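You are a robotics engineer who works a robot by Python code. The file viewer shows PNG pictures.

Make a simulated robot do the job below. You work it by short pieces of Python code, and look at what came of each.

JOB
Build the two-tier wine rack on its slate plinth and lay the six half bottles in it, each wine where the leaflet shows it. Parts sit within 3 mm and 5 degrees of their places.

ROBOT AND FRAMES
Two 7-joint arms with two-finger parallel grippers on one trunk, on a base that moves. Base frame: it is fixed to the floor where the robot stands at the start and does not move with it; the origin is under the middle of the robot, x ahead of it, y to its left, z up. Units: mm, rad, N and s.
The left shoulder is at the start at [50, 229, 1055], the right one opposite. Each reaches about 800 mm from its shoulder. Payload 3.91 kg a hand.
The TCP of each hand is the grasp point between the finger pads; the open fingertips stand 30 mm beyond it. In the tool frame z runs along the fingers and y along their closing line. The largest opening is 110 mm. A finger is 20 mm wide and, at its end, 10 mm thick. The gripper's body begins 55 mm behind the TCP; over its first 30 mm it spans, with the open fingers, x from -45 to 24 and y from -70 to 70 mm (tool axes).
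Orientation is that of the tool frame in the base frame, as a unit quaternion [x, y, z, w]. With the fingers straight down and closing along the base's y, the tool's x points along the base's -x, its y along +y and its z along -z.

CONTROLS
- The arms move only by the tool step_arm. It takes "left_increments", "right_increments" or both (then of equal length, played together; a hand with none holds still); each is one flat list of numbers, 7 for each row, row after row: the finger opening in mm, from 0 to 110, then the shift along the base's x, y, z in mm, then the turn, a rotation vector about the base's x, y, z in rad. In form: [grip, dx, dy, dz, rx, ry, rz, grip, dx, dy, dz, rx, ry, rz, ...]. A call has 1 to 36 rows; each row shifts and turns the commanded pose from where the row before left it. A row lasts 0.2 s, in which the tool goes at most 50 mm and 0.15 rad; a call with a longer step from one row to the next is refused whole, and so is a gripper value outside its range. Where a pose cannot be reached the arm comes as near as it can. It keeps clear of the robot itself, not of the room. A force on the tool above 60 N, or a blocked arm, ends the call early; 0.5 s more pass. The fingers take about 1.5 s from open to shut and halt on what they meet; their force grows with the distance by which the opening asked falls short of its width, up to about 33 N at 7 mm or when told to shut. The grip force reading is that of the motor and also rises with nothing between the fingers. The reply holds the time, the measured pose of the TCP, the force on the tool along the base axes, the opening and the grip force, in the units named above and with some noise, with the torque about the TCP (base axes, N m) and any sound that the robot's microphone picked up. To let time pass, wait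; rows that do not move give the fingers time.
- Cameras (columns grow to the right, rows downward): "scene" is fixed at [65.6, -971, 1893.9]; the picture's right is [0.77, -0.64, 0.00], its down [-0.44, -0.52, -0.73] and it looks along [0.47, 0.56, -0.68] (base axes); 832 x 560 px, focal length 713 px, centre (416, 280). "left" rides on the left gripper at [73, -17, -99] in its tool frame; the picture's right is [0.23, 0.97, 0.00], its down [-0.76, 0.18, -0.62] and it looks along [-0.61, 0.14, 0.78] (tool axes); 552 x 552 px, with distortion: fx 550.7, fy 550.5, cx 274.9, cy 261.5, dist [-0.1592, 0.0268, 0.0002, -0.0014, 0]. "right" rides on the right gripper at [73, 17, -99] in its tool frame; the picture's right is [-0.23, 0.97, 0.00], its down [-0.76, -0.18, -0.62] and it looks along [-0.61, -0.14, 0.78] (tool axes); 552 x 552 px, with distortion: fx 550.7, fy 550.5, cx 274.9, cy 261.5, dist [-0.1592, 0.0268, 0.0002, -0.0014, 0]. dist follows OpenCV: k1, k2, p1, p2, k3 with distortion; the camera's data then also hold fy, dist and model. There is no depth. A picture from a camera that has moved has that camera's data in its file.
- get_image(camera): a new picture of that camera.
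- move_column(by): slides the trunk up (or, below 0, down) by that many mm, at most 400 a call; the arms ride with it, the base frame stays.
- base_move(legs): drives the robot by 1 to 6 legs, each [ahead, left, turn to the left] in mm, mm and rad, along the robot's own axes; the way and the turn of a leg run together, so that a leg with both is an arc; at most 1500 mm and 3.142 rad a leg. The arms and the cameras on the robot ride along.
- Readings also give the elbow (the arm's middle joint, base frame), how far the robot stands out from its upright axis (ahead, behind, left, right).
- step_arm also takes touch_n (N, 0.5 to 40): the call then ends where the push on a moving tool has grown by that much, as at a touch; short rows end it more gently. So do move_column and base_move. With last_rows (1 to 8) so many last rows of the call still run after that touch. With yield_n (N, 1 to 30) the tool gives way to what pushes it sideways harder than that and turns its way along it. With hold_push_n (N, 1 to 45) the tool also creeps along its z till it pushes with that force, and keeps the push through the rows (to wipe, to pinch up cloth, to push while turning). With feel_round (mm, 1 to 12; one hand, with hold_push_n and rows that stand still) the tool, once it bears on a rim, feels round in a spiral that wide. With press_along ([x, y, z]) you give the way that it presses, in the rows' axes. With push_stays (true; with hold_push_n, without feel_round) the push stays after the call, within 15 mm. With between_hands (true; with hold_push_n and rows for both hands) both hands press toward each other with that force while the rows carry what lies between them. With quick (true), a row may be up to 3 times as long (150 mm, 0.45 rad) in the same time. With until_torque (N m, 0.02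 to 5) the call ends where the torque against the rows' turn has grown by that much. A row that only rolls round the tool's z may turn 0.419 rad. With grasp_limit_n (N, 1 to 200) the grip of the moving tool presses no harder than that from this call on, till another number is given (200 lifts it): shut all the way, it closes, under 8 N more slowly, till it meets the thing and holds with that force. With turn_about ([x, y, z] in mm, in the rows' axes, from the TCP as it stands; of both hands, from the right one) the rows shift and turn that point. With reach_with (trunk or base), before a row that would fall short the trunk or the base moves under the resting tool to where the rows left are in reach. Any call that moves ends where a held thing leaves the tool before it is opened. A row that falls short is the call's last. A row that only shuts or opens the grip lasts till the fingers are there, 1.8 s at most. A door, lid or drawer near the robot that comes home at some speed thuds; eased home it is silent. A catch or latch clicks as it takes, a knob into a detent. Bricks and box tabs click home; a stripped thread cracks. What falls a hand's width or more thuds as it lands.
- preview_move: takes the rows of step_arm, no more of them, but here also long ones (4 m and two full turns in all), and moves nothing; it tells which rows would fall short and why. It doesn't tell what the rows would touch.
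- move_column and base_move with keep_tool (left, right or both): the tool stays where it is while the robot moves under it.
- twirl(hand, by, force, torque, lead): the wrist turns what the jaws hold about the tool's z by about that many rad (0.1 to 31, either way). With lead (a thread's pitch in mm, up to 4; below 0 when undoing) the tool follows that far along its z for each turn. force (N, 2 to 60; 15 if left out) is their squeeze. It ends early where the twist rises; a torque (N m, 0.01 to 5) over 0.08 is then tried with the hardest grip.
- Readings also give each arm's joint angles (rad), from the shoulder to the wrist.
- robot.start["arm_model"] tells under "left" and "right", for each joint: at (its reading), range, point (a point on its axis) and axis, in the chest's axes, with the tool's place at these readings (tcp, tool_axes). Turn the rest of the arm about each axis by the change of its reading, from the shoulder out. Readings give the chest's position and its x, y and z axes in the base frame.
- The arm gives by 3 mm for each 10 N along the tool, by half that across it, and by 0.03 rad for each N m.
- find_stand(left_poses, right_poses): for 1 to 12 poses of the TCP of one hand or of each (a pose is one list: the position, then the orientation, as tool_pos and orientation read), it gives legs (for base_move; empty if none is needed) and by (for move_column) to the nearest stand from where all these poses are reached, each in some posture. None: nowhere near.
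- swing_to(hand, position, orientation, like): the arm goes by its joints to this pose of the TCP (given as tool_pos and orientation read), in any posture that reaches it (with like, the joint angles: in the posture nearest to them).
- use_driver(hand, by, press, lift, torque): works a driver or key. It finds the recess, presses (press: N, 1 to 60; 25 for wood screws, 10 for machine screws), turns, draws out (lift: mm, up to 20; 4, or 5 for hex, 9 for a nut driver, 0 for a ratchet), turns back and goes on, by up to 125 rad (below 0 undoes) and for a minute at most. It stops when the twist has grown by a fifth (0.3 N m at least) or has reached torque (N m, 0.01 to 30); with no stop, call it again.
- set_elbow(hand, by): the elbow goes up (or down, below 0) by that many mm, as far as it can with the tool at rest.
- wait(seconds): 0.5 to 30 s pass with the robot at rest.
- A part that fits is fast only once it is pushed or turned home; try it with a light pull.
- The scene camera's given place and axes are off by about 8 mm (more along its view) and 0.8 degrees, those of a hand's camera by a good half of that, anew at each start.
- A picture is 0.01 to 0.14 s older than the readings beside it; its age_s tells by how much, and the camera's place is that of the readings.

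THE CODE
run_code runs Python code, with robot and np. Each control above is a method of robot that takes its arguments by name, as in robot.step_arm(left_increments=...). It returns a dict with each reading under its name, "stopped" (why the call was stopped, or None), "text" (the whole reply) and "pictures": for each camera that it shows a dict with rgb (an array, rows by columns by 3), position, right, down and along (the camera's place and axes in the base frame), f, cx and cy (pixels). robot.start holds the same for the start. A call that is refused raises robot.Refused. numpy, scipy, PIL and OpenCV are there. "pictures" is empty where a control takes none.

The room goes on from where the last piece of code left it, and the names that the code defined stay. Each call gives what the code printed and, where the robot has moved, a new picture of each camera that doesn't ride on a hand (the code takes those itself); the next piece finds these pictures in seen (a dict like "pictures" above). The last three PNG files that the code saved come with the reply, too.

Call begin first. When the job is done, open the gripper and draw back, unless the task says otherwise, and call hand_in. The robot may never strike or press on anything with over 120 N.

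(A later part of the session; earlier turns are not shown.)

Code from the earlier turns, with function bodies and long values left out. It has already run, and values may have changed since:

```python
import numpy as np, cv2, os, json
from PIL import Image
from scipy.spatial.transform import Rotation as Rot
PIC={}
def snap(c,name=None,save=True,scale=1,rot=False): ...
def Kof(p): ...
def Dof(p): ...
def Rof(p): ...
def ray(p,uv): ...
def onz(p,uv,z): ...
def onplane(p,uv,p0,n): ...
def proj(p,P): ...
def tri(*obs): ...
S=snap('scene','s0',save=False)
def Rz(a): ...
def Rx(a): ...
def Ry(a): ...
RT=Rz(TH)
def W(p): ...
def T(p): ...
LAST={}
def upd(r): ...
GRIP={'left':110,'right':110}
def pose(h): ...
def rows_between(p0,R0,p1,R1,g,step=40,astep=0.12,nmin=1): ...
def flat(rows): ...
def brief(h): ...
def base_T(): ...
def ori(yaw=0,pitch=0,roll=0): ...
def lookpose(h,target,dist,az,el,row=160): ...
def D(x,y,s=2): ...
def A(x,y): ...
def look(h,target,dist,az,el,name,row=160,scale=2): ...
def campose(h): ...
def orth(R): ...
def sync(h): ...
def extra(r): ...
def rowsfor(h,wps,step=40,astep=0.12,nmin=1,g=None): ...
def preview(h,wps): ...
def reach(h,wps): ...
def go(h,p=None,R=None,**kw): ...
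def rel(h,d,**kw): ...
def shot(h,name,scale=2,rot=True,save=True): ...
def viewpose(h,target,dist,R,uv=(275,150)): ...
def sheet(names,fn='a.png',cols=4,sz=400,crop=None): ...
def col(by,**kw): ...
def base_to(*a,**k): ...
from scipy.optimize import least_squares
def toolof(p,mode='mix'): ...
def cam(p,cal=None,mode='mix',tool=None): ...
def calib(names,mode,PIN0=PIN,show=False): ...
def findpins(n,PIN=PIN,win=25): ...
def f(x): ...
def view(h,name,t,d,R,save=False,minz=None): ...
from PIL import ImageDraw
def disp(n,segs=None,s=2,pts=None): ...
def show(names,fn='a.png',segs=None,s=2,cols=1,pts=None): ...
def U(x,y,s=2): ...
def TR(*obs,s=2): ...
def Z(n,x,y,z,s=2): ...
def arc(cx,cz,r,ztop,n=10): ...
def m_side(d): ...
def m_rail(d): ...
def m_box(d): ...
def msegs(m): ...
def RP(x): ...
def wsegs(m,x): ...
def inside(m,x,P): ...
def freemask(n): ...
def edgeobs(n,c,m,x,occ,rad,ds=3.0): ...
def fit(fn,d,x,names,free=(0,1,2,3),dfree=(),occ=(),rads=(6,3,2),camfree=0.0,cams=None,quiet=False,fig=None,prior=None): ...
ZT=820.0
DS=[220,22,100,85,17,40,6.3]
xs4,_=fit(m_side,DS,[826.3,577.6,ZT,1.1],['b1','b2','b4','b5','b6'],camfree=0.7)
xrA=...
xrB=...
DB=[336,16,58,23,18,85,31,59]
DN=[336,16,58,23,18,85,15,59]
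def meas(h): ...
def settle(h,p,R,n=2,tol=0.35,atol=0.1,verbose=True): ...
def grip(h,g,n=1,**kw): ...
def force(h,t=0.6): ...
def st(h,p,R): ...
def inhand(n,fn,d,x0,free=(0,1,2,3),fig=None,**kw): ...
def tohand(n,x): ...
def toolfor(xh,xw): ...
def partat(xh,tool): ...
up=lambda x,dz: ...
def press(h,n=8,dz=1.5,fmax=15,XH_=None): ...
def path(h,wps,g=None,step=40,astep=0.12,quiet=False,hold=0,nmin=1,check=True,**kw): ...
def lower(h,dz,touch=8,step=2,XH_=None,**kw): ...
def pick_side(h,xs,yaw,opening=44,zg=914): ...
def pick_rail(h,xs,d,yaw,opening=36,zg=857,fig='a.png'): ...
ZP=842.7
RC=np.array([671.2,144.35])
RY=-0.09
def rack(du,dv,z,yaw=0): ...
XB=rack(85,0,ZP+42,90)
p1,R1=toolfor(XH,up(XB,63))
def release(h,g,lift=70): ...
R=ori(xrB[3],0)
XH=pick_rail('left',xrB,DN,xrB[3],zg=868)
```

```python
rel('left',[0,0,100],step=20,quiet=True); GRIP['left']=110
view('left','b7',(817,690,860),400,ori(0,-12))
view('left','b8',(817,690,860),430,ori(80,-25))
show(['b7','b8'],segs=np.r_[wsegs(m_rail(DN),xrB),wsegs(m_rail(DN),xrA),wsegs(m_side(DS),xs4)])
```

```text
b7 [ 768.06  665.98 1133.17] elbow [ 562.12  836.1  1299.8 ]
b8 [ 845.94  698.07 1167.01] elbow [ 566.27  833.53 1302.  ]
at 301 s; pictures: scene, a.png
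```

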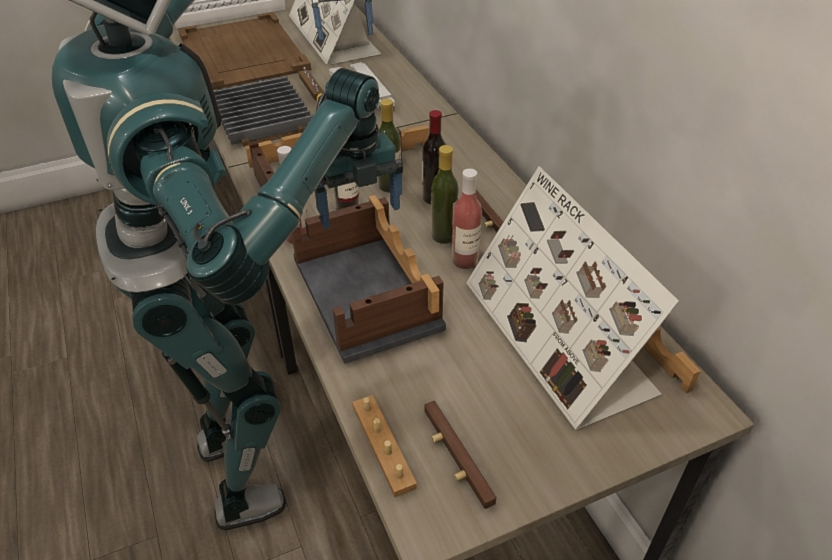

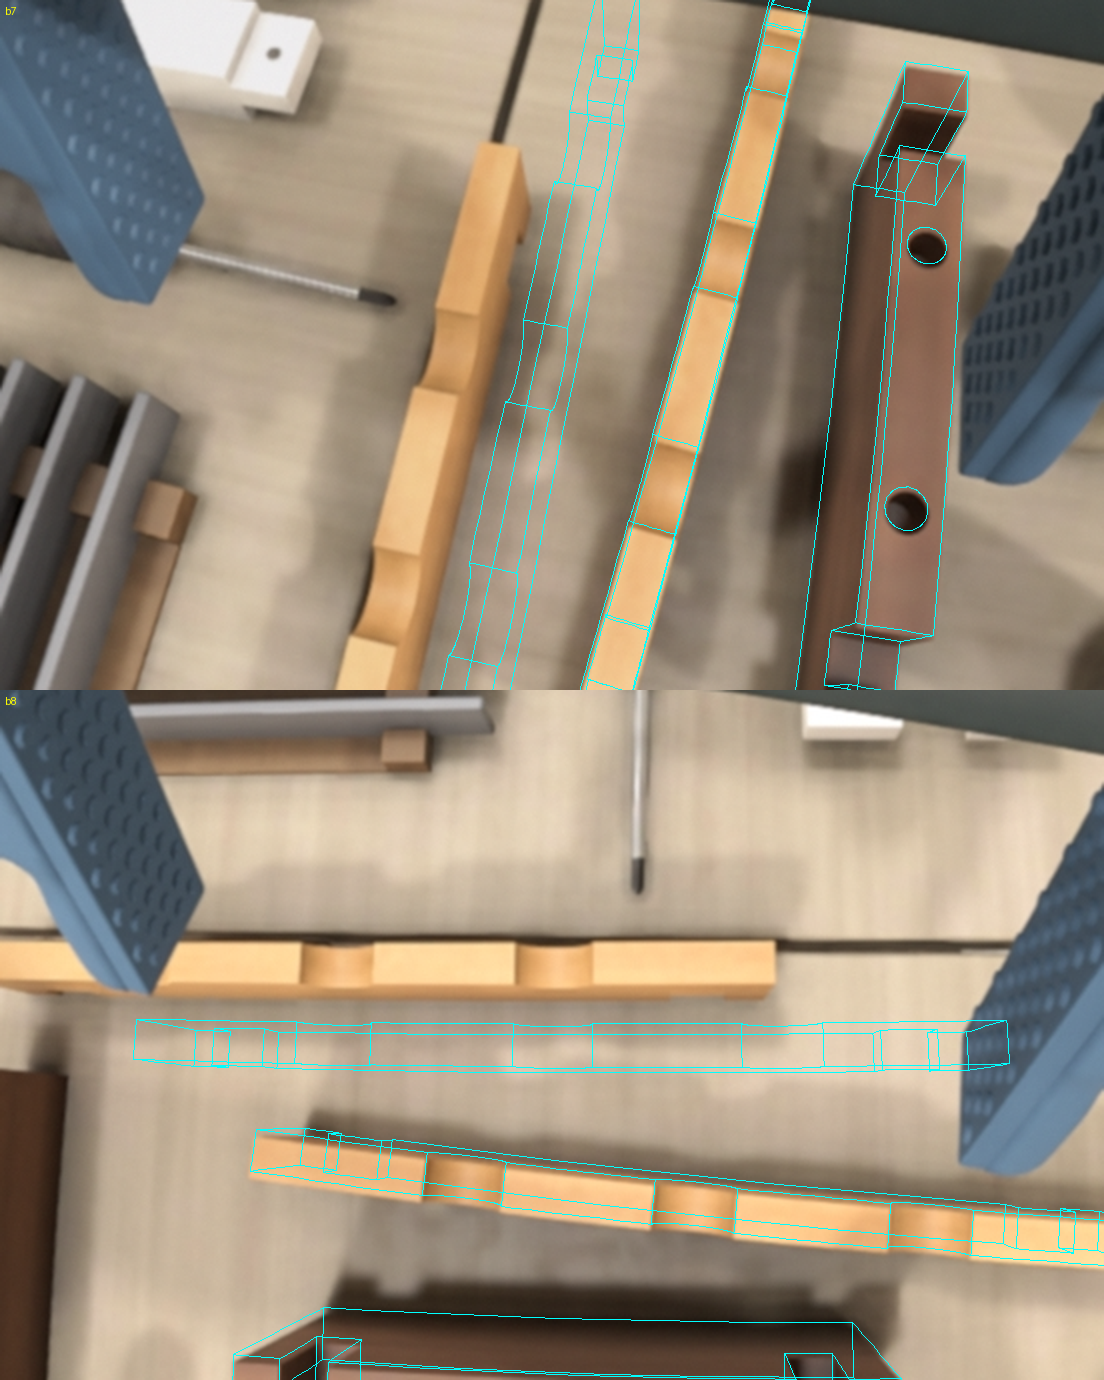

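```python
xrB,_=fit(m_rail,DN,[732,727.5,ZT,1.2],['b7','b8'],free=(0,1,3),camfree=0.6,rads=(10,6,3))
def pick_rail(h,xs,d,yaw,opening=36,zg=857,fig='a.png',off=0):
    R=ori(yaw,0); p=np.array([xs[0],xs[1],zg])+R[:,0]*off
    go(h,p+[0,0,70],R,g=opening,quiet=True); settle(h,p+[0,0,70],R,n=1)
    shot(h,'g1',save=False); x,_=fit(m_rail,d,xs,['g1'],free=(0,1,3))
    assert np.abs(x[:3]-xs[:3]).max()<3
    r=rel(h,[0,0,-70],step=6,touch_n=6,quiet=True); assert not r['stopped']
    settle(h,p,R,n=1); grip(h,0); shot(h,'g3',save=False)
    assert abs(LAST[h+'_opening']-16)<1.5
    rel(h,[0,0,20],step=10,quiet=True); print(force(h)); shot(h,'g4',save=False)
    x0=tohand('g3',xs); print(x0); x0[1]=0
    x=inhand('g4',m_rail,d,x0,free=(0,1,3),rads=(10,5,3))
    show('g4',fig,segs=wsegs(m_rail(d),partat(x,toolof(PIC['g4'])))); return x
R=ori(xrB[3],0)
go('left',(xrB[0],xrB[1],1050),R,quiet=True)
XH=pick_rail('left',xrB,DN,xrB[3],zg=868)
```

```text
pose [730.63 728.03 820.     1.02   0.     0.  ] dims  n 595 med px 0.25 off [[0.4, -0.8, -0.0], [-0.4, 0.8, -0.3]]
settled left [730.53 727.84 937.43] err [-0.1  -0.19 -0.57] [ 0.03 -0.21 -0.13]
pose [731.71 728.16 820.     0.8    0.     0.  ] dims  n 150 med px 0.24 off 
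settled left [730.37 727.42 868.32] err [-0.26 -0.61  0.32] [ 0.16  0.21 -0.01]
left p=[730.15 727.62 868.8 ] z=[-0.006, 0.001, -1.0] y=[-0.015, 1.0, 0.001] F=[-0.19  0.67 -1.2 ] open=15.7 gf=33.0 stop=None
(array([ 0.05,  0.48, -1.88]), array([0.01, 0.03, 0.  ]))
[  0.46   0.27 -48.41   0.01  -0.28  -0.17]
pose [  2.25  -0.27 -48.41  -0.09  -0.28  -0.17] dims  n 59 med px 0.25 off
at 311 s; pictures: scene, a.png
```

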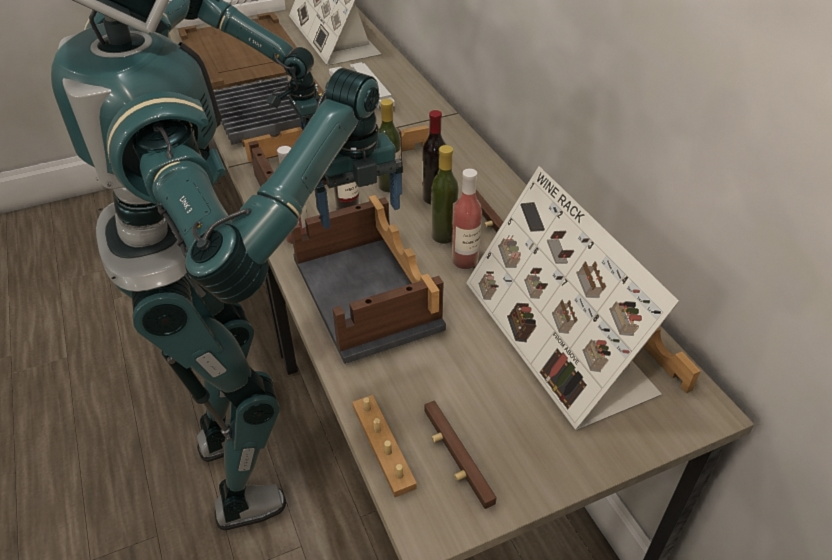

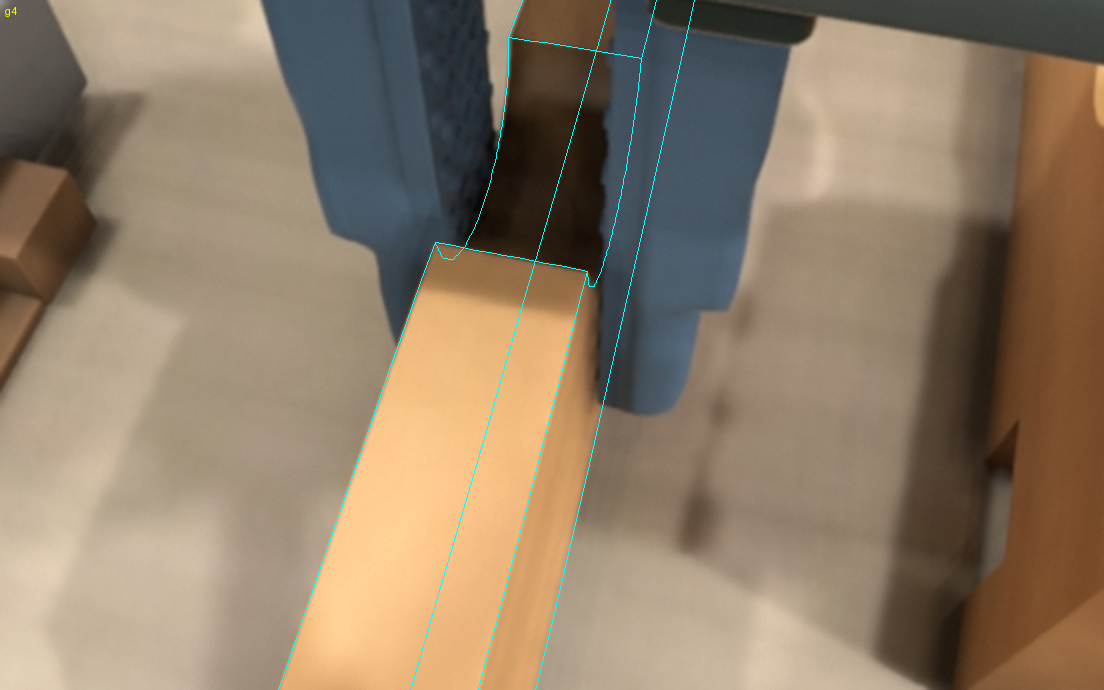

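```python
XH=np.array([1.4,-0.1,-48.4,0,-0.2,0])
go('right',(620,-220,1170),ori(-90,0),quiet=True)
XF=rack(-85,0,ZP+42,90)
p1,R1=toolfor(XH,up(XF,63))
path('left',[((730,728,1150),R),((680,500,1150),ori(45,0)),((640,250,1150),R1),((p1[0],p1[1],1140),R1),(p1,R1)],step=30,quiet=True)
settle('left',p1,R1,n=3); print('elbow',T(LAST['left_elbow']))
print('target',XF)
r=lower('left',66,touch=4)
```

```text
UNREACH left hand would fall short: row 14, 15, 16 (row 14: joint 2 at its end (1 is at the shoulder); short by 25.0 mm and 0.0 rad; no clear posture reaches the last pose from here; it does with the base -71.0 mm ahead and -71.0 to the left; it does with the tool turned by [-0.227, -0.122, 0.0] rad about the base axes; with reach_with the robot looks for a place from which the rows are in reach)
Traceback (most recent call last):
  File "code47", line 6, in <module>
    path('left',[((730,728,1150),R),((680,500,1150),ori(45,0)),((640,250,1150),R1),((p1[0],p1[1],1140),R1),(p1,R1)],step=30,quiet=True)
    ~~~~^^^^^^^^^^^^^^^^^^^^^^^^^^^^^^^^^^^^^^^^^^^^^^^^^^^^^^^^^^^^^^^^^^^^^^^^^^^^^^^^^^^^^^^^^^^^^^^^^^^^^^^^^^^^^^^^^^^^^^^^^^^^^^^
  File "code35", line 3, in path
    if check and not reach(h,wps): raise RuntimeError('unreachable')
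                                   ^^^^^^^^^^^^^^^^^^^^^^^^^^^^^^^^^
RuntimeError: unreachable
at 313 s; pictures: scene
```

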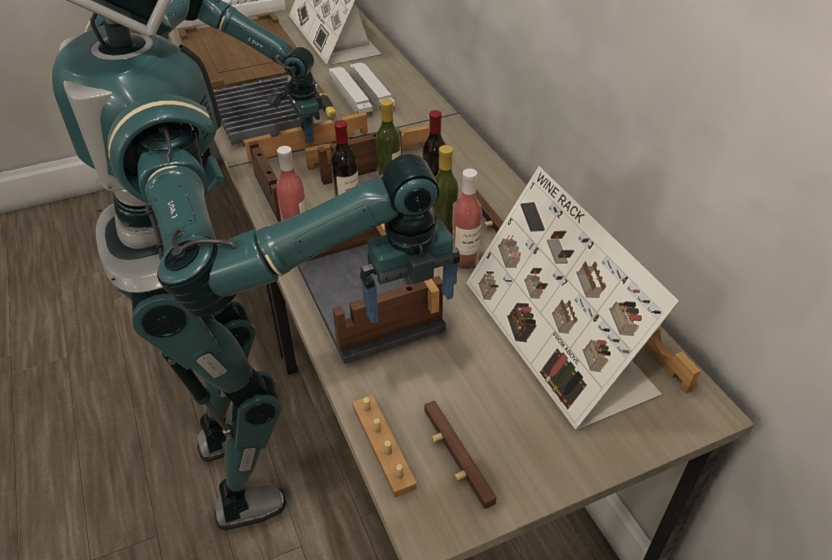

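```python
path('left',[((730,728,1160),R),((680,560,1160),ori(45,0)),((660,450,1160),R1)],step=30,quiet=True)
base_to(270,100,0)
path('left',[((p1[0],p1[1],1140),R1),(p1,R1)],step=30,quiet=True)
settle('left',p1,R1,n=3); print('elbow',T(LAST['left_elbow']))
print('target',XF)
r=lower('left',66,touch=4)
```

```text
base [268.46  99.25  -0.  ] None [407.0, 295.0, 427.0, 641.0]
settled left [584.9  142.98 996.2 ] err [-1.2  -0.27  0.09] [ 0.24 -0.23  0.01]
elbow [ 612.67  418.29 1309.4 ]
target [586.2  144.48 884.7   89.91   0.     0.  ]
stop: stopped in row 33 (left hand): the force on the tool changed by as muc F [ 0.24  1.73 -1.7 ] M [-0.16  0.03  0.01] part [586.29 144.8  884.81  89.87  -0.05  -0.22]
at 332 s; pictures: scene
```

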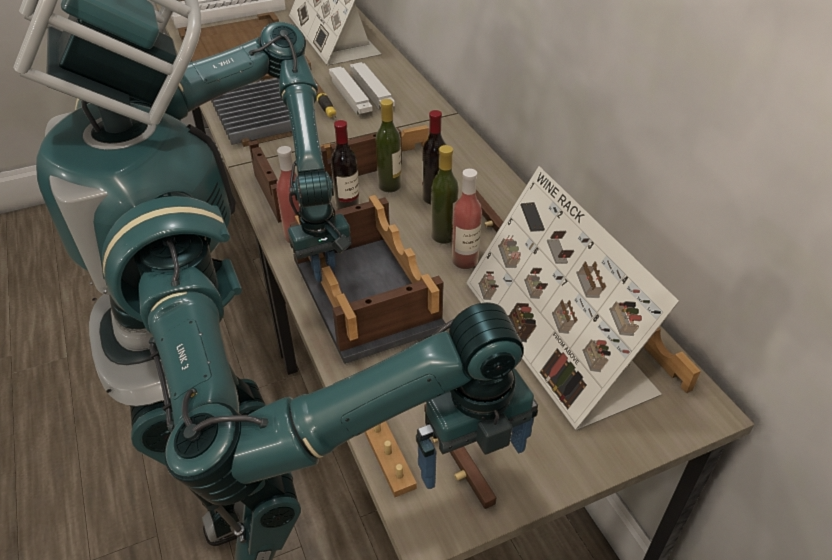

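```python
press('left',n=5,dz=1.5,fmax=8)
release('left',40); GRIP['left']=110
view('left','i1',(671,144,920),450,ori(10,-20))
view('left','i2',(671,144,920),450,ori(90,-20))
# rectify the leaflet's top view
q=PIC['lf9']
src=np.array([D(402,740),D(843,736),D(823,982),D(415,987)],np.float32)
su=cv2.undistortPointsIter(src[:,None].astype(float),Kof(q),Dof(q),None,None,(3,50,1e-9))[:,0]
k=3.0; dst=np.array([(-168,110),(168,110),(168,-110),(-168,-110)],float)
Hm=cv2.getPerspectiveTransform(dst.astype(np.float32),su.astype(np.float32))
xs_,ys_=np.meshgrid(np.arange(-190,190,1/k),np.arange(150,-150,-1/k))
w=np.stack([xs_,ys_,np.ones_like(xs_)],-1)@Hm.T; w=w/w[...,2:]
uv,_=cv2.projectPoints(w.reshape(-1,3),np.zeros(3),np.zeros(3),Kof(q),Dof(q)); uv=uv.reshape(*xs_.shape,2).astype(np.float32)
RECT=cv2.remap(q['rgb'],uv[...,0],uv[...,1],cv2.INTER_CUBIC)
im=Image.fromarray(RECT); d=ImageDraw.Draw(im)
for y in range(-140,141,10):
    d.line([(0,(150-y)*k),(25,(150-y)*k)],fill=(0,0,255)); d.text((28,(150-y)*k-5),str(y),fill=(0,0,255))
im.save('b.png')
Y=ys_[:,0]
def edges1d(xa,xb):
    pr=RECT[:,int((xa+190)*k):int((xb+190)*k)].astype(float).mean(1); g=np.linalg.norm(pr[4:]-pr[:-4],axis=1)
    return [(round(float(Y[i+2]),1),int(g[i])) for i in range(1,len(g)-1) if g[i]>=g[i-1] and g[i]>g[i+1] and g[i]>14]
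for xa in (-160,-90,-48,-5,38,80,155): print(xa,edges1d(xa,xa+10))
show(['i1','i2'],segs=np.r_[wsegs(m_rail(DN),XF),wsegs(m_rail(DB),XB)])
```

```text
cmd z 931.7 F [0.11 1.31 1.73] M [-0.17 -0.01  0.01] part [586.35 144.87 884.46  89.86  -0.01  -0.2 ]
cmd z 930.2 F [0.57 1.71 5.78] M [-0.13  0.03  0.02] part [586.35 144.87 884.46  89.87  -0.01  -0.2 ]
cmd z 928.7 F [ 0.19  2.54 11.33] M [-0.15  0.09  0.02] part [586.34 144.87 884.41  89.86  -0.01  -0.19]
left p=[586.25 144.22 932.8 ] z=[0.003, -0.002, -1.0] y=[-1.0, 0.004, -0.003] F=[-0.16  0.58 -0.1 ] open=39.9 gf=0.1 stop=None
lifted None
i1 [ 660.21  112.5  1246.74] elbow [ 603.54  390.17 1344.6 ]
i2 [ 700.15  127.91 1246.74] elbow [ 568.33  457.04 1382.8 ]
-160 [(143.3, 36), (110.3, 128), (107.0, 16), (92.3, 41), (78.3, 39), (-77.3, 26), (-92.0, 25), (-109.7, 68), (-125.7, 48), (-128.3, 50)]
-90 [(147.0, 49), (143.0, 116), (126.3, 112), (123.0, 26), (-67.7, 16), (-70.7, 58), (-102.3, 86), (-106.0, 77), (-112.0, 49), (-116.0, 76), (-125.3, 49), (-128.3, 41)]
-48 [(147.3, 112), (143.0, 119), (111.0, 125), (92.7, 46), (77.7, 42), (-77.3, 48), (-91.7, 38), (-106.0, 15), (-110.0, 105), (-125.7, 58), (-128.3, 57)]
-5 [(142.3, 31), (125.7, 151), (122.3, 17), (-70.0, 42), (-102.3, 41), (-105.3, 50), (-112.3, 22), (-115.3, 73), (-125.7, 39), (-128.7, 56)]
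38 [(110.3, 135), (107.0, 16), (92.3, 45), (78.0, 42), (-77.0, 47), (-92.0, 49), (-110.3, 81), (-125.0, 46), (-128.3, 34)]
80 [(125.3, 126), (-68.0, 76), (-70.7, 62), (-102.3, 14), (-110.3, 14), (-114.3, 100), (-125.3, 46), (-128.3, 68)]
155 [(111.0, 109), (92.7, 58), (77.7, 60), (-77.7, 38), (-91.3, 34), (-109.7, 91), (-124.7, 78), (-127.3, 59)]
at 344 s; pictures: scene, b.png, a.png
```

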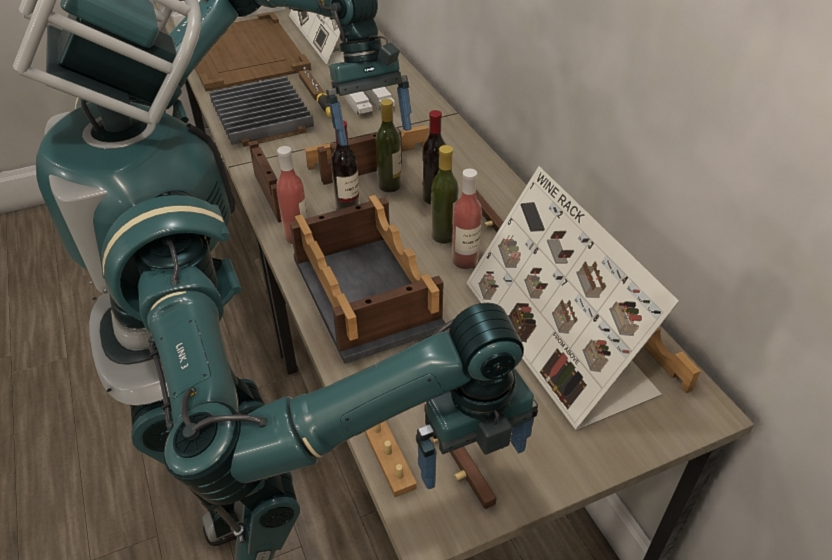

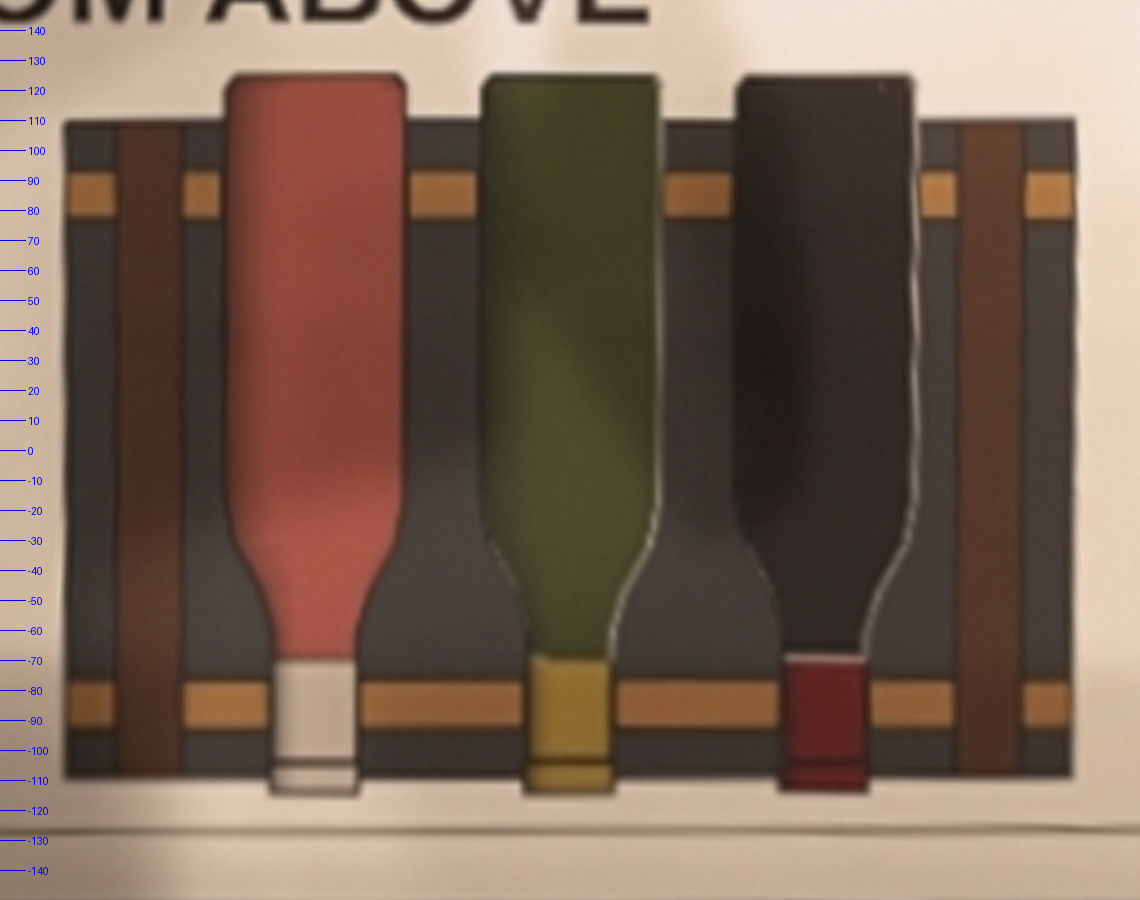

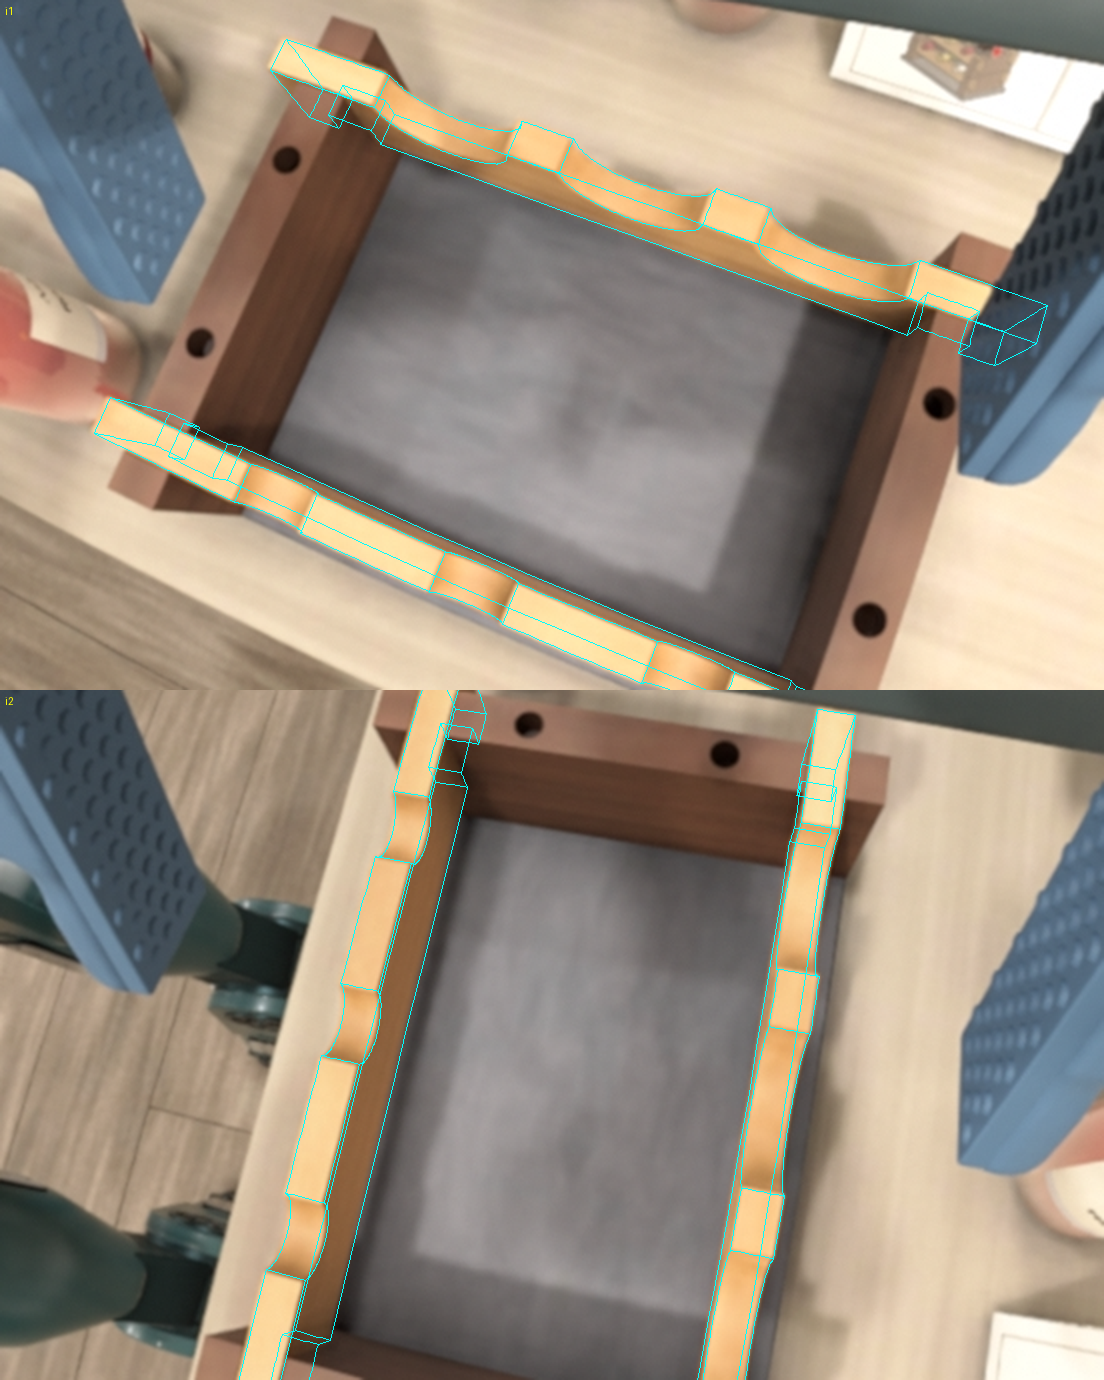

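```python
# scene camera calibration in the table frame
S2=snap('scene','s2',save=False); PIC['s2']['hand']='scene'
def scam(p,c):
    Rc=RT.T@orth(Rof(p))@Rot.from_rotvec(c[3:]/1000).as_matrix()
    return dict(f=p['f'],cx=p['cx'],cy=p['cy'],rgb=p['rgb'],position=T(p['position'])+c[:3],right=Rc[:,0],down=Rc[:,1],along=Rc[:,2])
corr=[((629.4,284.2,860),(325,246.5)),((713.5,284.1,860),(360.2,237.5)),((629.2,4.3,860),(370.4,331.5)),((713.2,4.1,860),(409.7,319)),
((737.4,443.7,1060),(340.5,123)),((867.4,490.5,1060),(386.3,102)),((593.4,391.9,1060),(284.2,149.7)),((949,395.6,1060),(435.3,113.3)),((906.5,253.2,1060),(445.7,148.5)),
((762,-261.3,920),(497,387.7)),((762,-345.3,920),(522,425)),((837.4,-48.3,920),(478.6,296)),((837.3,-132.3,920),(499.7,324.6)),((560.7,-151.4,864),(366.2,399.3)),((560.6,-301.3,864),(399,466))]
s=least_squares(lambda c:np.r_[np.concatenate([proj(scam(S,c),X)[0]-uv for X,uv in corr]),c[:3]/20,c[3:]/30],np.zeros(6))
SC=s.x; print(SC,s.fun[:-6].round(1))
_cam=cam
def cam(p,*a,**k):
    if isinstance(p,str): p=PIC[p]
    if 'dist' not in p: return scam(p,SC)
    return _cam(p,*a,**k)
print('rose2',onz(cam('s0'),(469.5,172.7),1060))
base_to(320,150,0)
view('left','j1',(910,200,980),360,ori(0,0),minz=1130)
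view('left','j2',(930,250,980),380,ori(90,-10),minz=1130)
view('left','j3',(900,430,980),380,ori(70,-10),minz=1130)
show(['j1','j2'],'a.png'); show(['j3'],'b.png')
```

```text
[ 1.29  8.73 -5.24 -0.1  -4.1   1.42] [ 0.1  0.3  0.3 -0.5  0.1 -0.5  0.  -0.5 -0.3  0.4 -0.  -0.1  0.  -0.2 -0.   0.2 -0.2  0.5  0.3  0.1  0.  -0.   0.1  0.  -0.1  0.1 -0.   0.1 -0.3
  0.2]
rose2 [ 912.88  153.68 1060.  ]
base [318.03 152.03  -0.  ] None [501.0, 295.0, 420.0, 641.0]
j1 [ 823.1   180.08 1201.42] elbow [ 660.71  430.66 1348.7 ]
UNREACH left hand would fall short: row 7 (row 7: joint 4 at its end (1 is at the shoulder); short by 16.0 mm and 0.157 rad; no clear posture reaches the last pose from here; it does with the base 100.0 mm ahead and 0.0 to the left; it does with the tool turned by [-0.14, -0.489, 0.087] rad about the base axes; with reach_with the robot looks for a place from which the rows are in reach)
j2 [ 951.97  197.21 1232.22]
j3 [ 902.59  372.88 1232.22] elbow [ 637.63  505.4  1345.1 ]
Traceback (most recent call last):
  File "code50", line 22, in <module>
    show(['j1','j2'],'a.png'); show(['j3'],'b.png')
    ~~~~^^^^^^^^^^^^^^^^^^^^^
  File "code23", line 19, in show
    ims=[disp(n,segs,s,None if pts is None else pts.get(n)) for n in names]; w,h=ims[0].size
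         ~~~~^^^^^^^^^^^^^^^^^^^^^^^^^^^^^^^^^^^^^^^^^^^^^^
  File "code23", line 4, in disp
    p=PIC[n]; im=Image.fromarray(p['rgb'][:345][::-1,::-1].copy()).resize((int(552*s),int(345*s)),Image.LANCZOS)
      ~~~^^^
KeyError: 'j2'
at 351 s; pictures: scene
```

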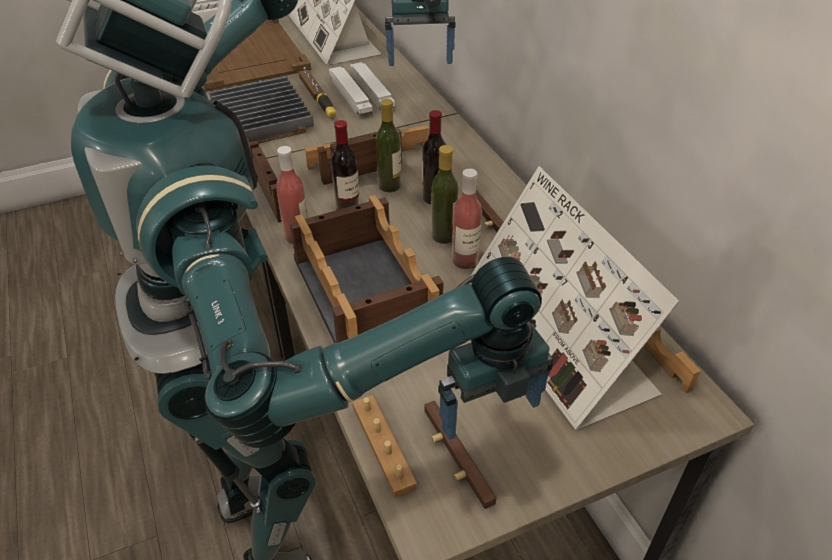

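```python
BOT={'rose1':[593.4,391.9],'red1':[737.4,443.7],'white1':[867.4,490.5],'red2':[949.1,395.6],'white2':[906.5,253.2],'rose2':[912.9,153.7]}
def unwrap(n,xy,z0=820,z1=960,r=30.2):
    c=cam(n); az=np.radians(np.arange(-180,180,0.5)); zz=np.arange(z1,z0,-1.0)
    A_,Z_=np.meshgrid(az,zz); N=np.stack([np.cos(A_),np.sin(A_),0*A_],-1); P=N*r+np.stack([0*A_+xy[0],0*A_+xy[1],Z_],-1)
    V=c['position']-P; V/=np.linalg.norm(V,axis=2)[...,None]; vis=((V*N).sum(2)>0.05)
    cc=(P-c['position'])@Rof(c); vis&=(cc[...,2]>0)&(np.hypot(cc[...,0],cc[...,1])<0.8*cc[...,2])
    uv=proj(c,P.reshape(-1,3)).reshape(*A_.shape,2).astype(np.float32)
    return cv2.remap(c['rgb'],uv[...,0],uv[...,1],cv2.INTER_CUBIC)*vis[...,None].astype(np.uint8)
def unsheet(items,fn='b.png',cols=2):
    rows=(len(items)+cols-1)//cols; im=Image.new('RGB',(730*cols,160*rows)); d=ImageDraw.Draw(im)
    for i,(n,b) in enumerate(items):
        x0,y0=730*(i%cols),160*(i//cols); xy=BOT[b] if isinstance(b,str) else b
        im.paste(Image.fromarray(unwrap(n,xy)),(x0,y0+20)); d.text((x0+2,y0+22),f'{b} {n}',fill=(255,255,0))
        for a in range(-180,180,10):
            d.line([(x0+(a+180)*2,y0+12),(x0+(a+180)*2,y0+(22 if a%30==0 else 16))],fill=(0,255,255))
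            if a%30==0: d.text((x0+(a+180)*2-6,y0),str(a),fill=(0,255,255))
    im.save(fn)
unsheet([('s0','rose1'),('cl2','rose1'),('s0','red1'),('cl1','red1'),('s0','white1'),('j3','white1'),('b2','red2'),('j3','red2'),('s0','white2'),('j1','white2'),('s0','rose2'),('j1','rose2')])
show(['j1','j3'],'a.png')
```

```text
at 351 s; pictures: b.png, a.png
```

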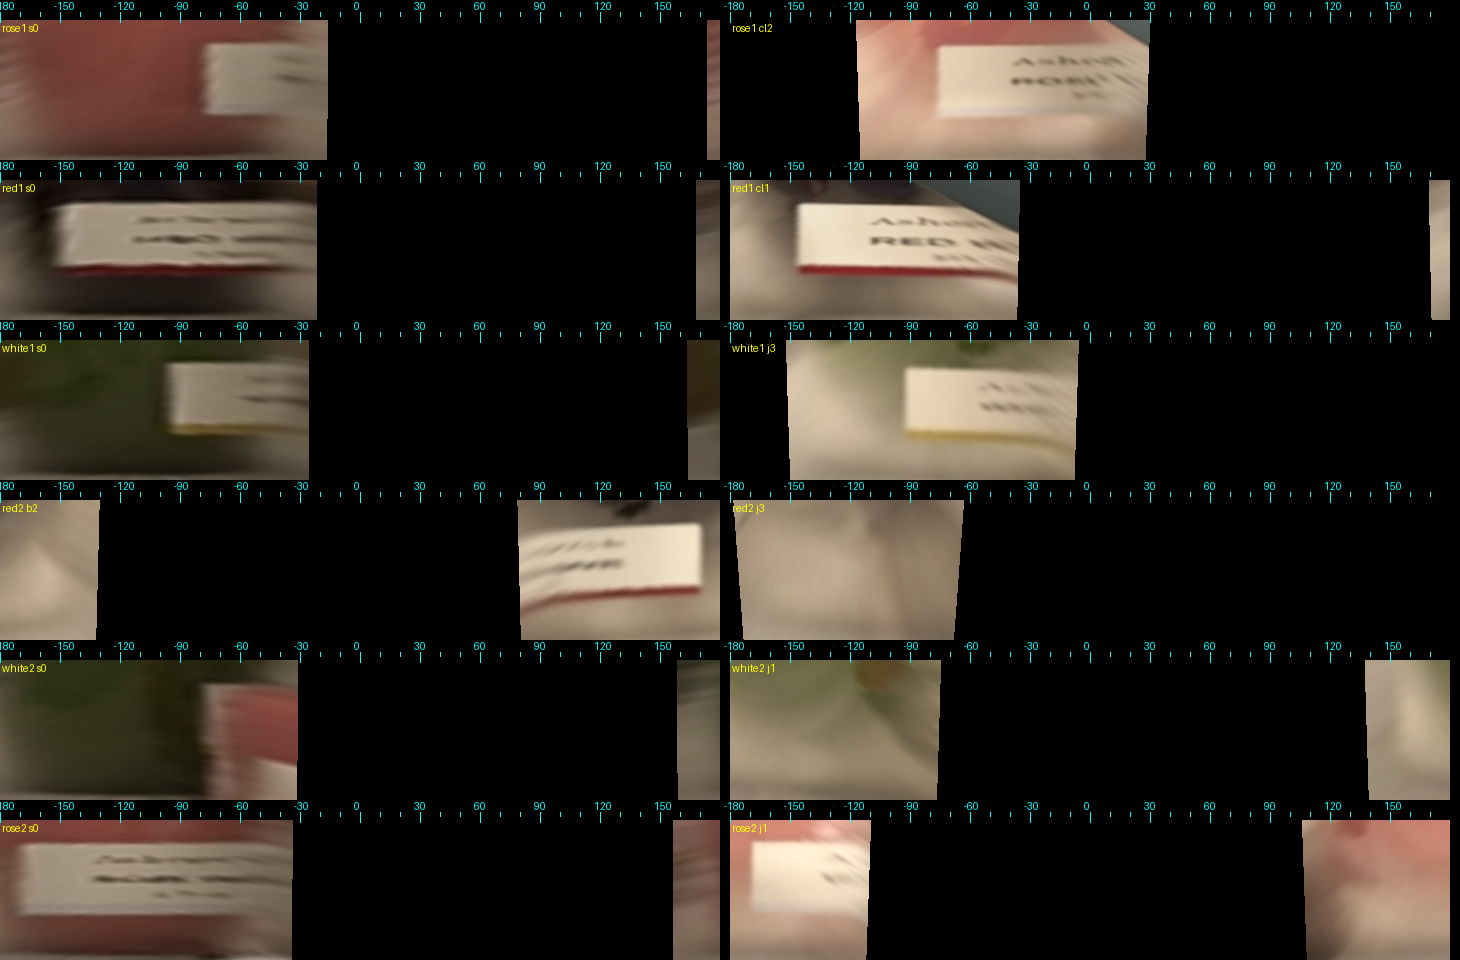

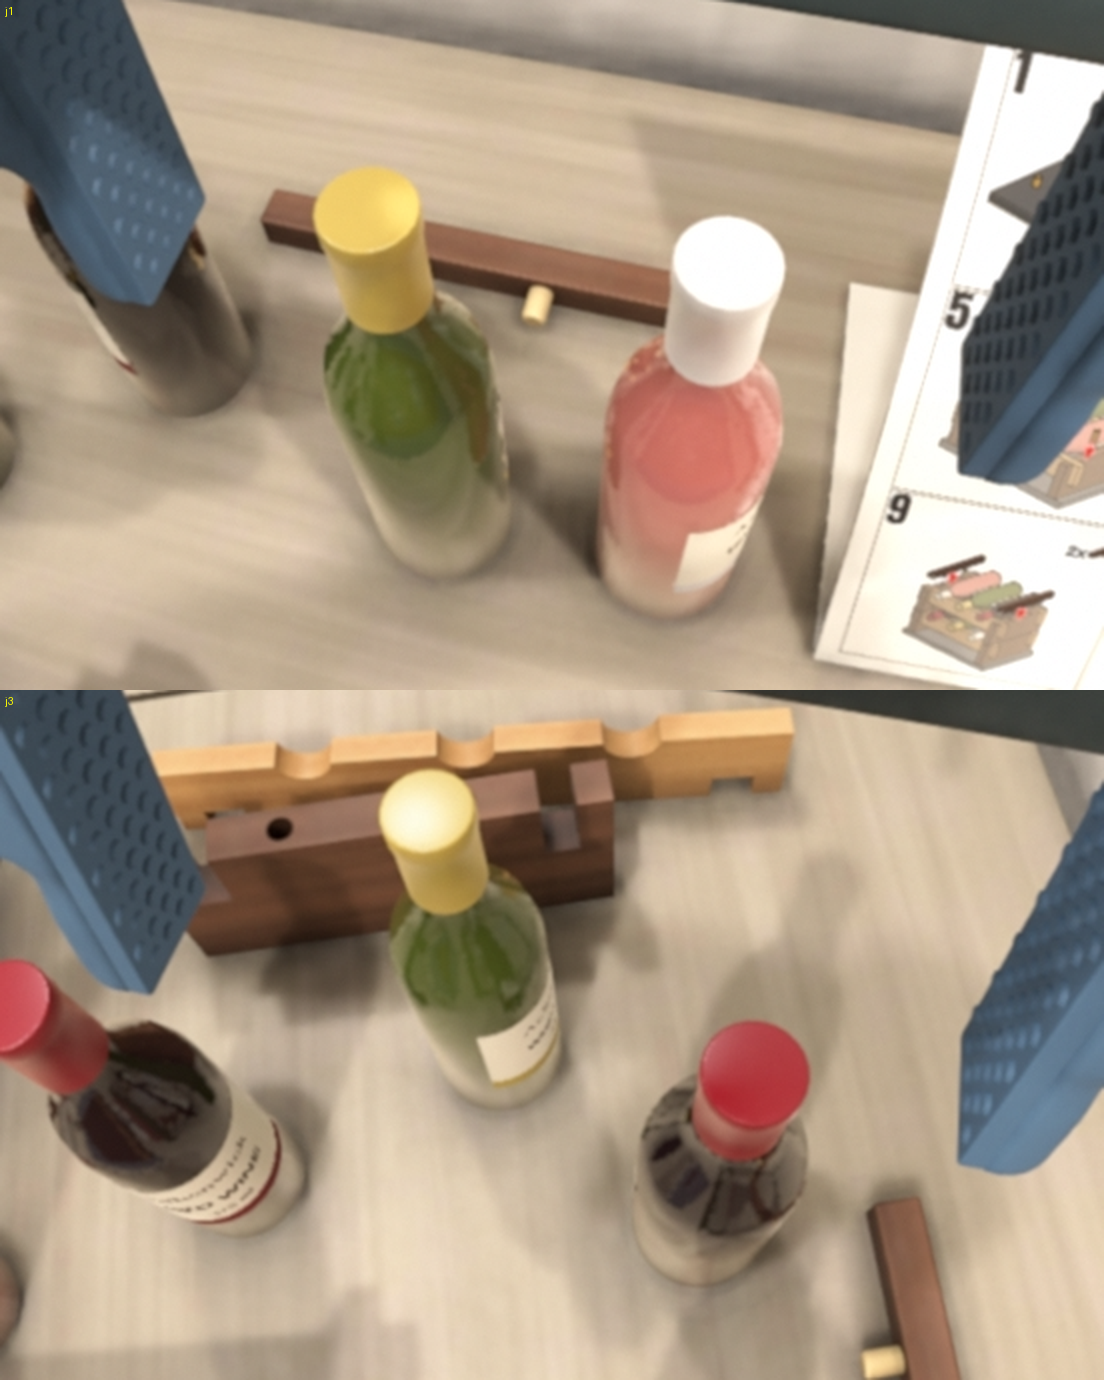

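```python
unsheet([('j3','red1'),('h3','red1'),('g5','rose1'),('cl14','rose1')])
go('left',(700,420,1220),ori(120,-10),quiet=True)
base_to(200,130,0)
TILT=30; BACK=17; HG=95
def sidepose(xy,az,h='left'):
    R=ori((180 if h=='left' else -180)+az,-(90-TILT)); return np.array([xy[0],xy[1],ZT+HG])-R[:,2]*BACK,R
def laypose(slot,tier,hg=HG):
    q=rack(125-hg,85*slot,ZP+100*tier); R=ori(RY,TILT); return q[:3]-R[:,2]*BACK,R
pg,Rg=sidepose(BOT['rose1'],9); pl,Rl=laypose(-1,1); print(pg,pl)
pre=pg-Rg[:,2]*75
for wps in ([(pre+[-20,0,200],Rg)],[(pre+[-20,0,200],Rg),(pre,Rg),(pg,Rg),(pg+[0,0,200],Rg)]): print(preview('left',wps)['text'])
print(robot.find_stand(left_poses=[[*W(p_),*Rot.from_matrix(RT@R_).as_quat()] for p_,R_ in [(pre,Rg),(pg,Rg),(pg+[0,0,200],Rg),(pl,Rl),(pl+[0,0,150],Rl)]])['text'])
```

```text
base [203.47 130.53   0.  ] None [443.0, 295.0, 572.0, 641.0]
[578.86 389.6  923.5 ] [692.57  59.32 957.42]
left hand would fall short: row 3, 4, 5, 6 (row 3: joint 4 at its end (1 is at the shoulder); short by 6.0 mm and 0.07 rad; the last pose is in reach with the trunk moved by -250.0 mm; with reach_with the robot looks for a place from which the rows are in reach)
left hand would fall short: row 3, 4, 5, 6, 7, 8, 9, 10, 11, 12, 13 (row 3: joint 4 at its end (1 is at the shoulder); short by 6.0 mm and 0.07 rad; the last pose is in reach with the trunk moved by -200.0 mm; with reach_with the robot looks for a place from which the rows are in reach)
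legs: [[-75.0, -75.0, 0.0]]
by: 0.0
at 355 s; pictures: scene, b.png
```

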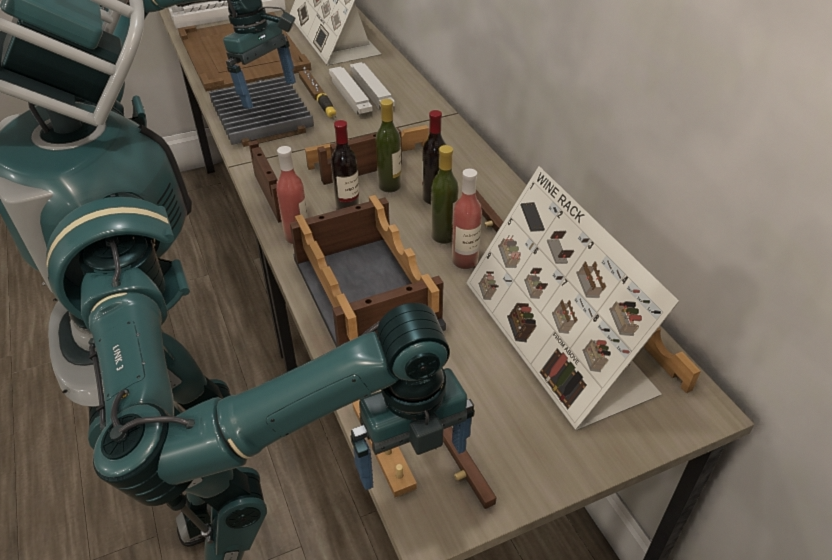

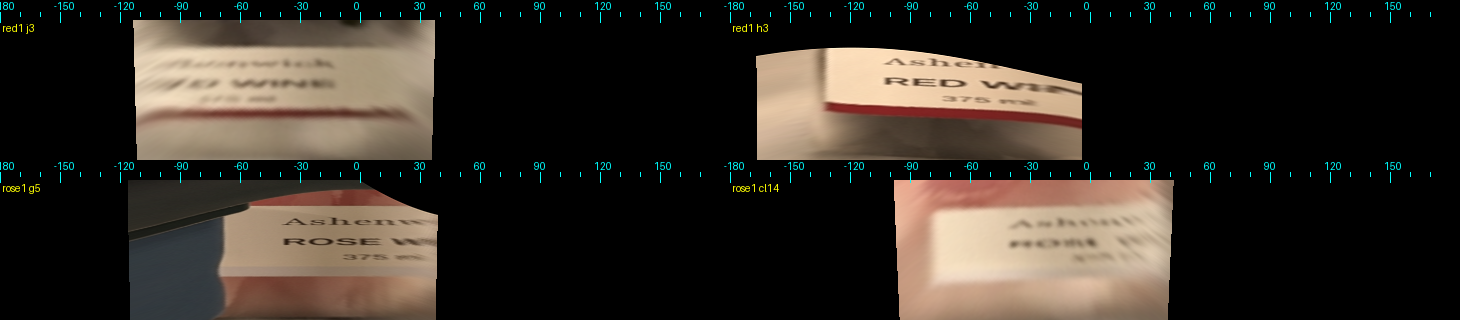

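```python
base_to(110,90,0)
hi=pg+[0,0,190]
W1=[(pre+[0,0,100],Rg)]; W2=W1+[(pre,Rg),(pg,Rg),(hi,Rg)]
Rm=Rot.from_rotvec(Rot.from_matrix(Rl@Rg.T).as_rotvec()/2).as_matrix()@Rg
print(np.degrees(Rot.from_matrix(Rl@Rg.T).as_rotvec()))
for wps in (W1,W2): print(preview('left',wps)['text'])
print(pose('left'))
```

```text
base [107.21  87.16   0.  ] None [443.0, 295.0, 572.0, 642.0]
[-122.56   -9.55  122.54]
left hand would fall short: row 5, 6 (row 5: joint 4 at its end (1 is at the shoulder); short by 27.0 mm and 0.244 rad; the last pose is in reach with the trunk moved by -200.0 mm; with reach_with the robot looks for a place from which the rows are in reach)
left hand would fall short: row 5, 6, 7, 8, 9, 10, 11 (row 5: joint 4 at its end (1 is at the shoulder); short by 27.0 mm and 0.244 rad; another posture of the arm reaches the last pose; with reach_with the robot looks for a place from which the rows are in reach)
(array([ 484.58,  355.49, 1218.8 ]), array([[ 0.49, -0.87,  0.09],
       [-0.85, -0.5 , -0.15],
       [ 0.18, -0.  , -0.98]]))
at 357 s; pictures: scene
```

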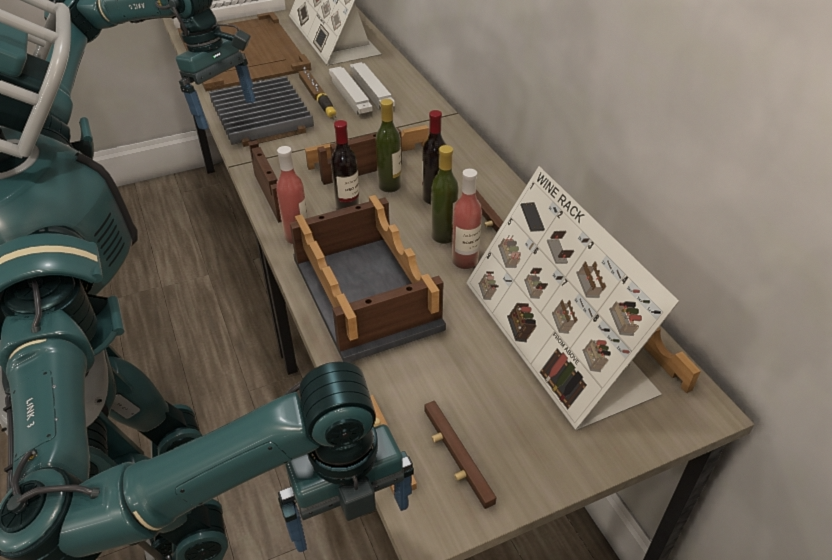

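```python
AM=robot.start['arm_model']
def fk(h,q,pts=False):
    m=AM[h]; R=np.eye(3); t=np.zeros(3); P=[]
    for i in range(7):
        a=np.array(m['axis'][i]); a=a/np.linalg.norm(a); c=np.array(m['point'][i]); P.append(R@c+t)
        Ri=Rot.from_rotvec(a*(q[i]-m['at'][i])).as_matrix(); t=R@(c-Ri@c)+t; R=R@Ri
    p=R@np.array(m['tcp'])+t; Rt=R@np.array(m['tool_axes']).T
    return (p,Rt,np.array(P)) if pts else (p,Rt)
def chest():
    return T(LAST['chest position']),RT.T@np.array(LAST['chest axes']).T
c_,Rc_=chest(); print(c_,Rc_)
for h in ('left','right'):
    p_,R_,P_=fk(h,LAST[h+'_joint angles'],True); print(c_+Rc_@p_,pose(h)[0],c_+Rc_@P_[3],T(LAST[h+'_elbow']),LAST[h+'_joint angles'])
def ik(h,p,R,ch,q0,mid=0.0):
    c,Rc=ch; lo,hi_=np.array(AM[h]['range']).T
    def f(q):
        a,Ra=fk(h,q); return np.r_[(c+Rc@a-p)/100,Rot.from_matrix(Rc@Ra@R.T).as_rotvec()*2,(q-q0)*0.003,mid*(np.abs(2*(q-(lo+hi_)/2)/(hi_-lo)))**4]
    s=least_squares(f,np.clip(q0,lo+1e-3,hi_-1e-3),bounds=(lo,hi_),xtol=1e-4,ftol=1e-5)
    P=fk(h,s.x,True)[2]@Rc.T+c
    return s.x,np.linalg.norm(s.fun[:6])*100,np.minimum(s.x-lo,hi_-s.x),P[3],P[5]
q=np.array(LAST['left_joint angles'])
for nm,(p_,R_) in dict(pre100=(pre+[0,0,100],Rg),pre=(pre,Rg),g=(pg,Rg),hi=(hi,Rg),lay=(pl,Rl)).items():
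    q_,e,mg,el,wr=ik('left',p_,R_,chest(),q,0.02); print(nm,q_,round(e,1),mg.min().round(2),'elbow',el.round(0),'wrist',wr.round(0))
```

```text
[ 108.47   88.24 1245.7 ] [[ 1. -0.  0.]
 [ 0.  1.  0.]
 [-0.  0.  1.]]
[ 485.44  355.25 1220.08] [ 484.58  355.49 1218.8 ] [ 271.74  595.7  1323.73] [ 271.09  597.65 1324.1 ] [2.199, 1.175, -1.745, 2.03, -1.143, 1.651, -0.155]
[ 421.26 -507.96 1170.32] [ 421.93 -508.81 1168.6 ] [ 146.5  -451.05 1253.1 ] [ 146.14 -452.64 1251.3 ] [1.564, 1.67, -1.197, 1.538, -1.581, 1.939, -1.707]
pre100 [ 0.28  1.29 -0.56  2.51 -2.86  1.29  1.3 ] 18.0 0.0 elbow [ 201.  612. 1158.] wrist [ 368.  362. 1171.]
pre [-0.23 -0.4   0.43  2.34 -2.86  0.99 -0.56] 12.6 0.0 elbow [109. 204. 961.] wrist [ 346.  367. 1049.]
g [-0.02 -0.4   0.51  2.05 -2.86  0.9  -0.67] 13.6 0.0 elbow [168. 205. 956.] wrist [ 410.  377. 1010.]
hi [ 1.32  1.33 -1.45  2.38 -2.73  1.23  1.42] 0.1 0.13 elbow [ 249.  613. 1225.] wrist [ 416.  364. 1209.]
lay [ 1.47  0.06 -1.84  1.21 -2.11  1.12 -1.77] 0.0 0.46 elbow [ 467.  316. 1209.] wrist [ 598.   60. 1122.]
at 357 s; pictures: none, as the robot has not moved
```

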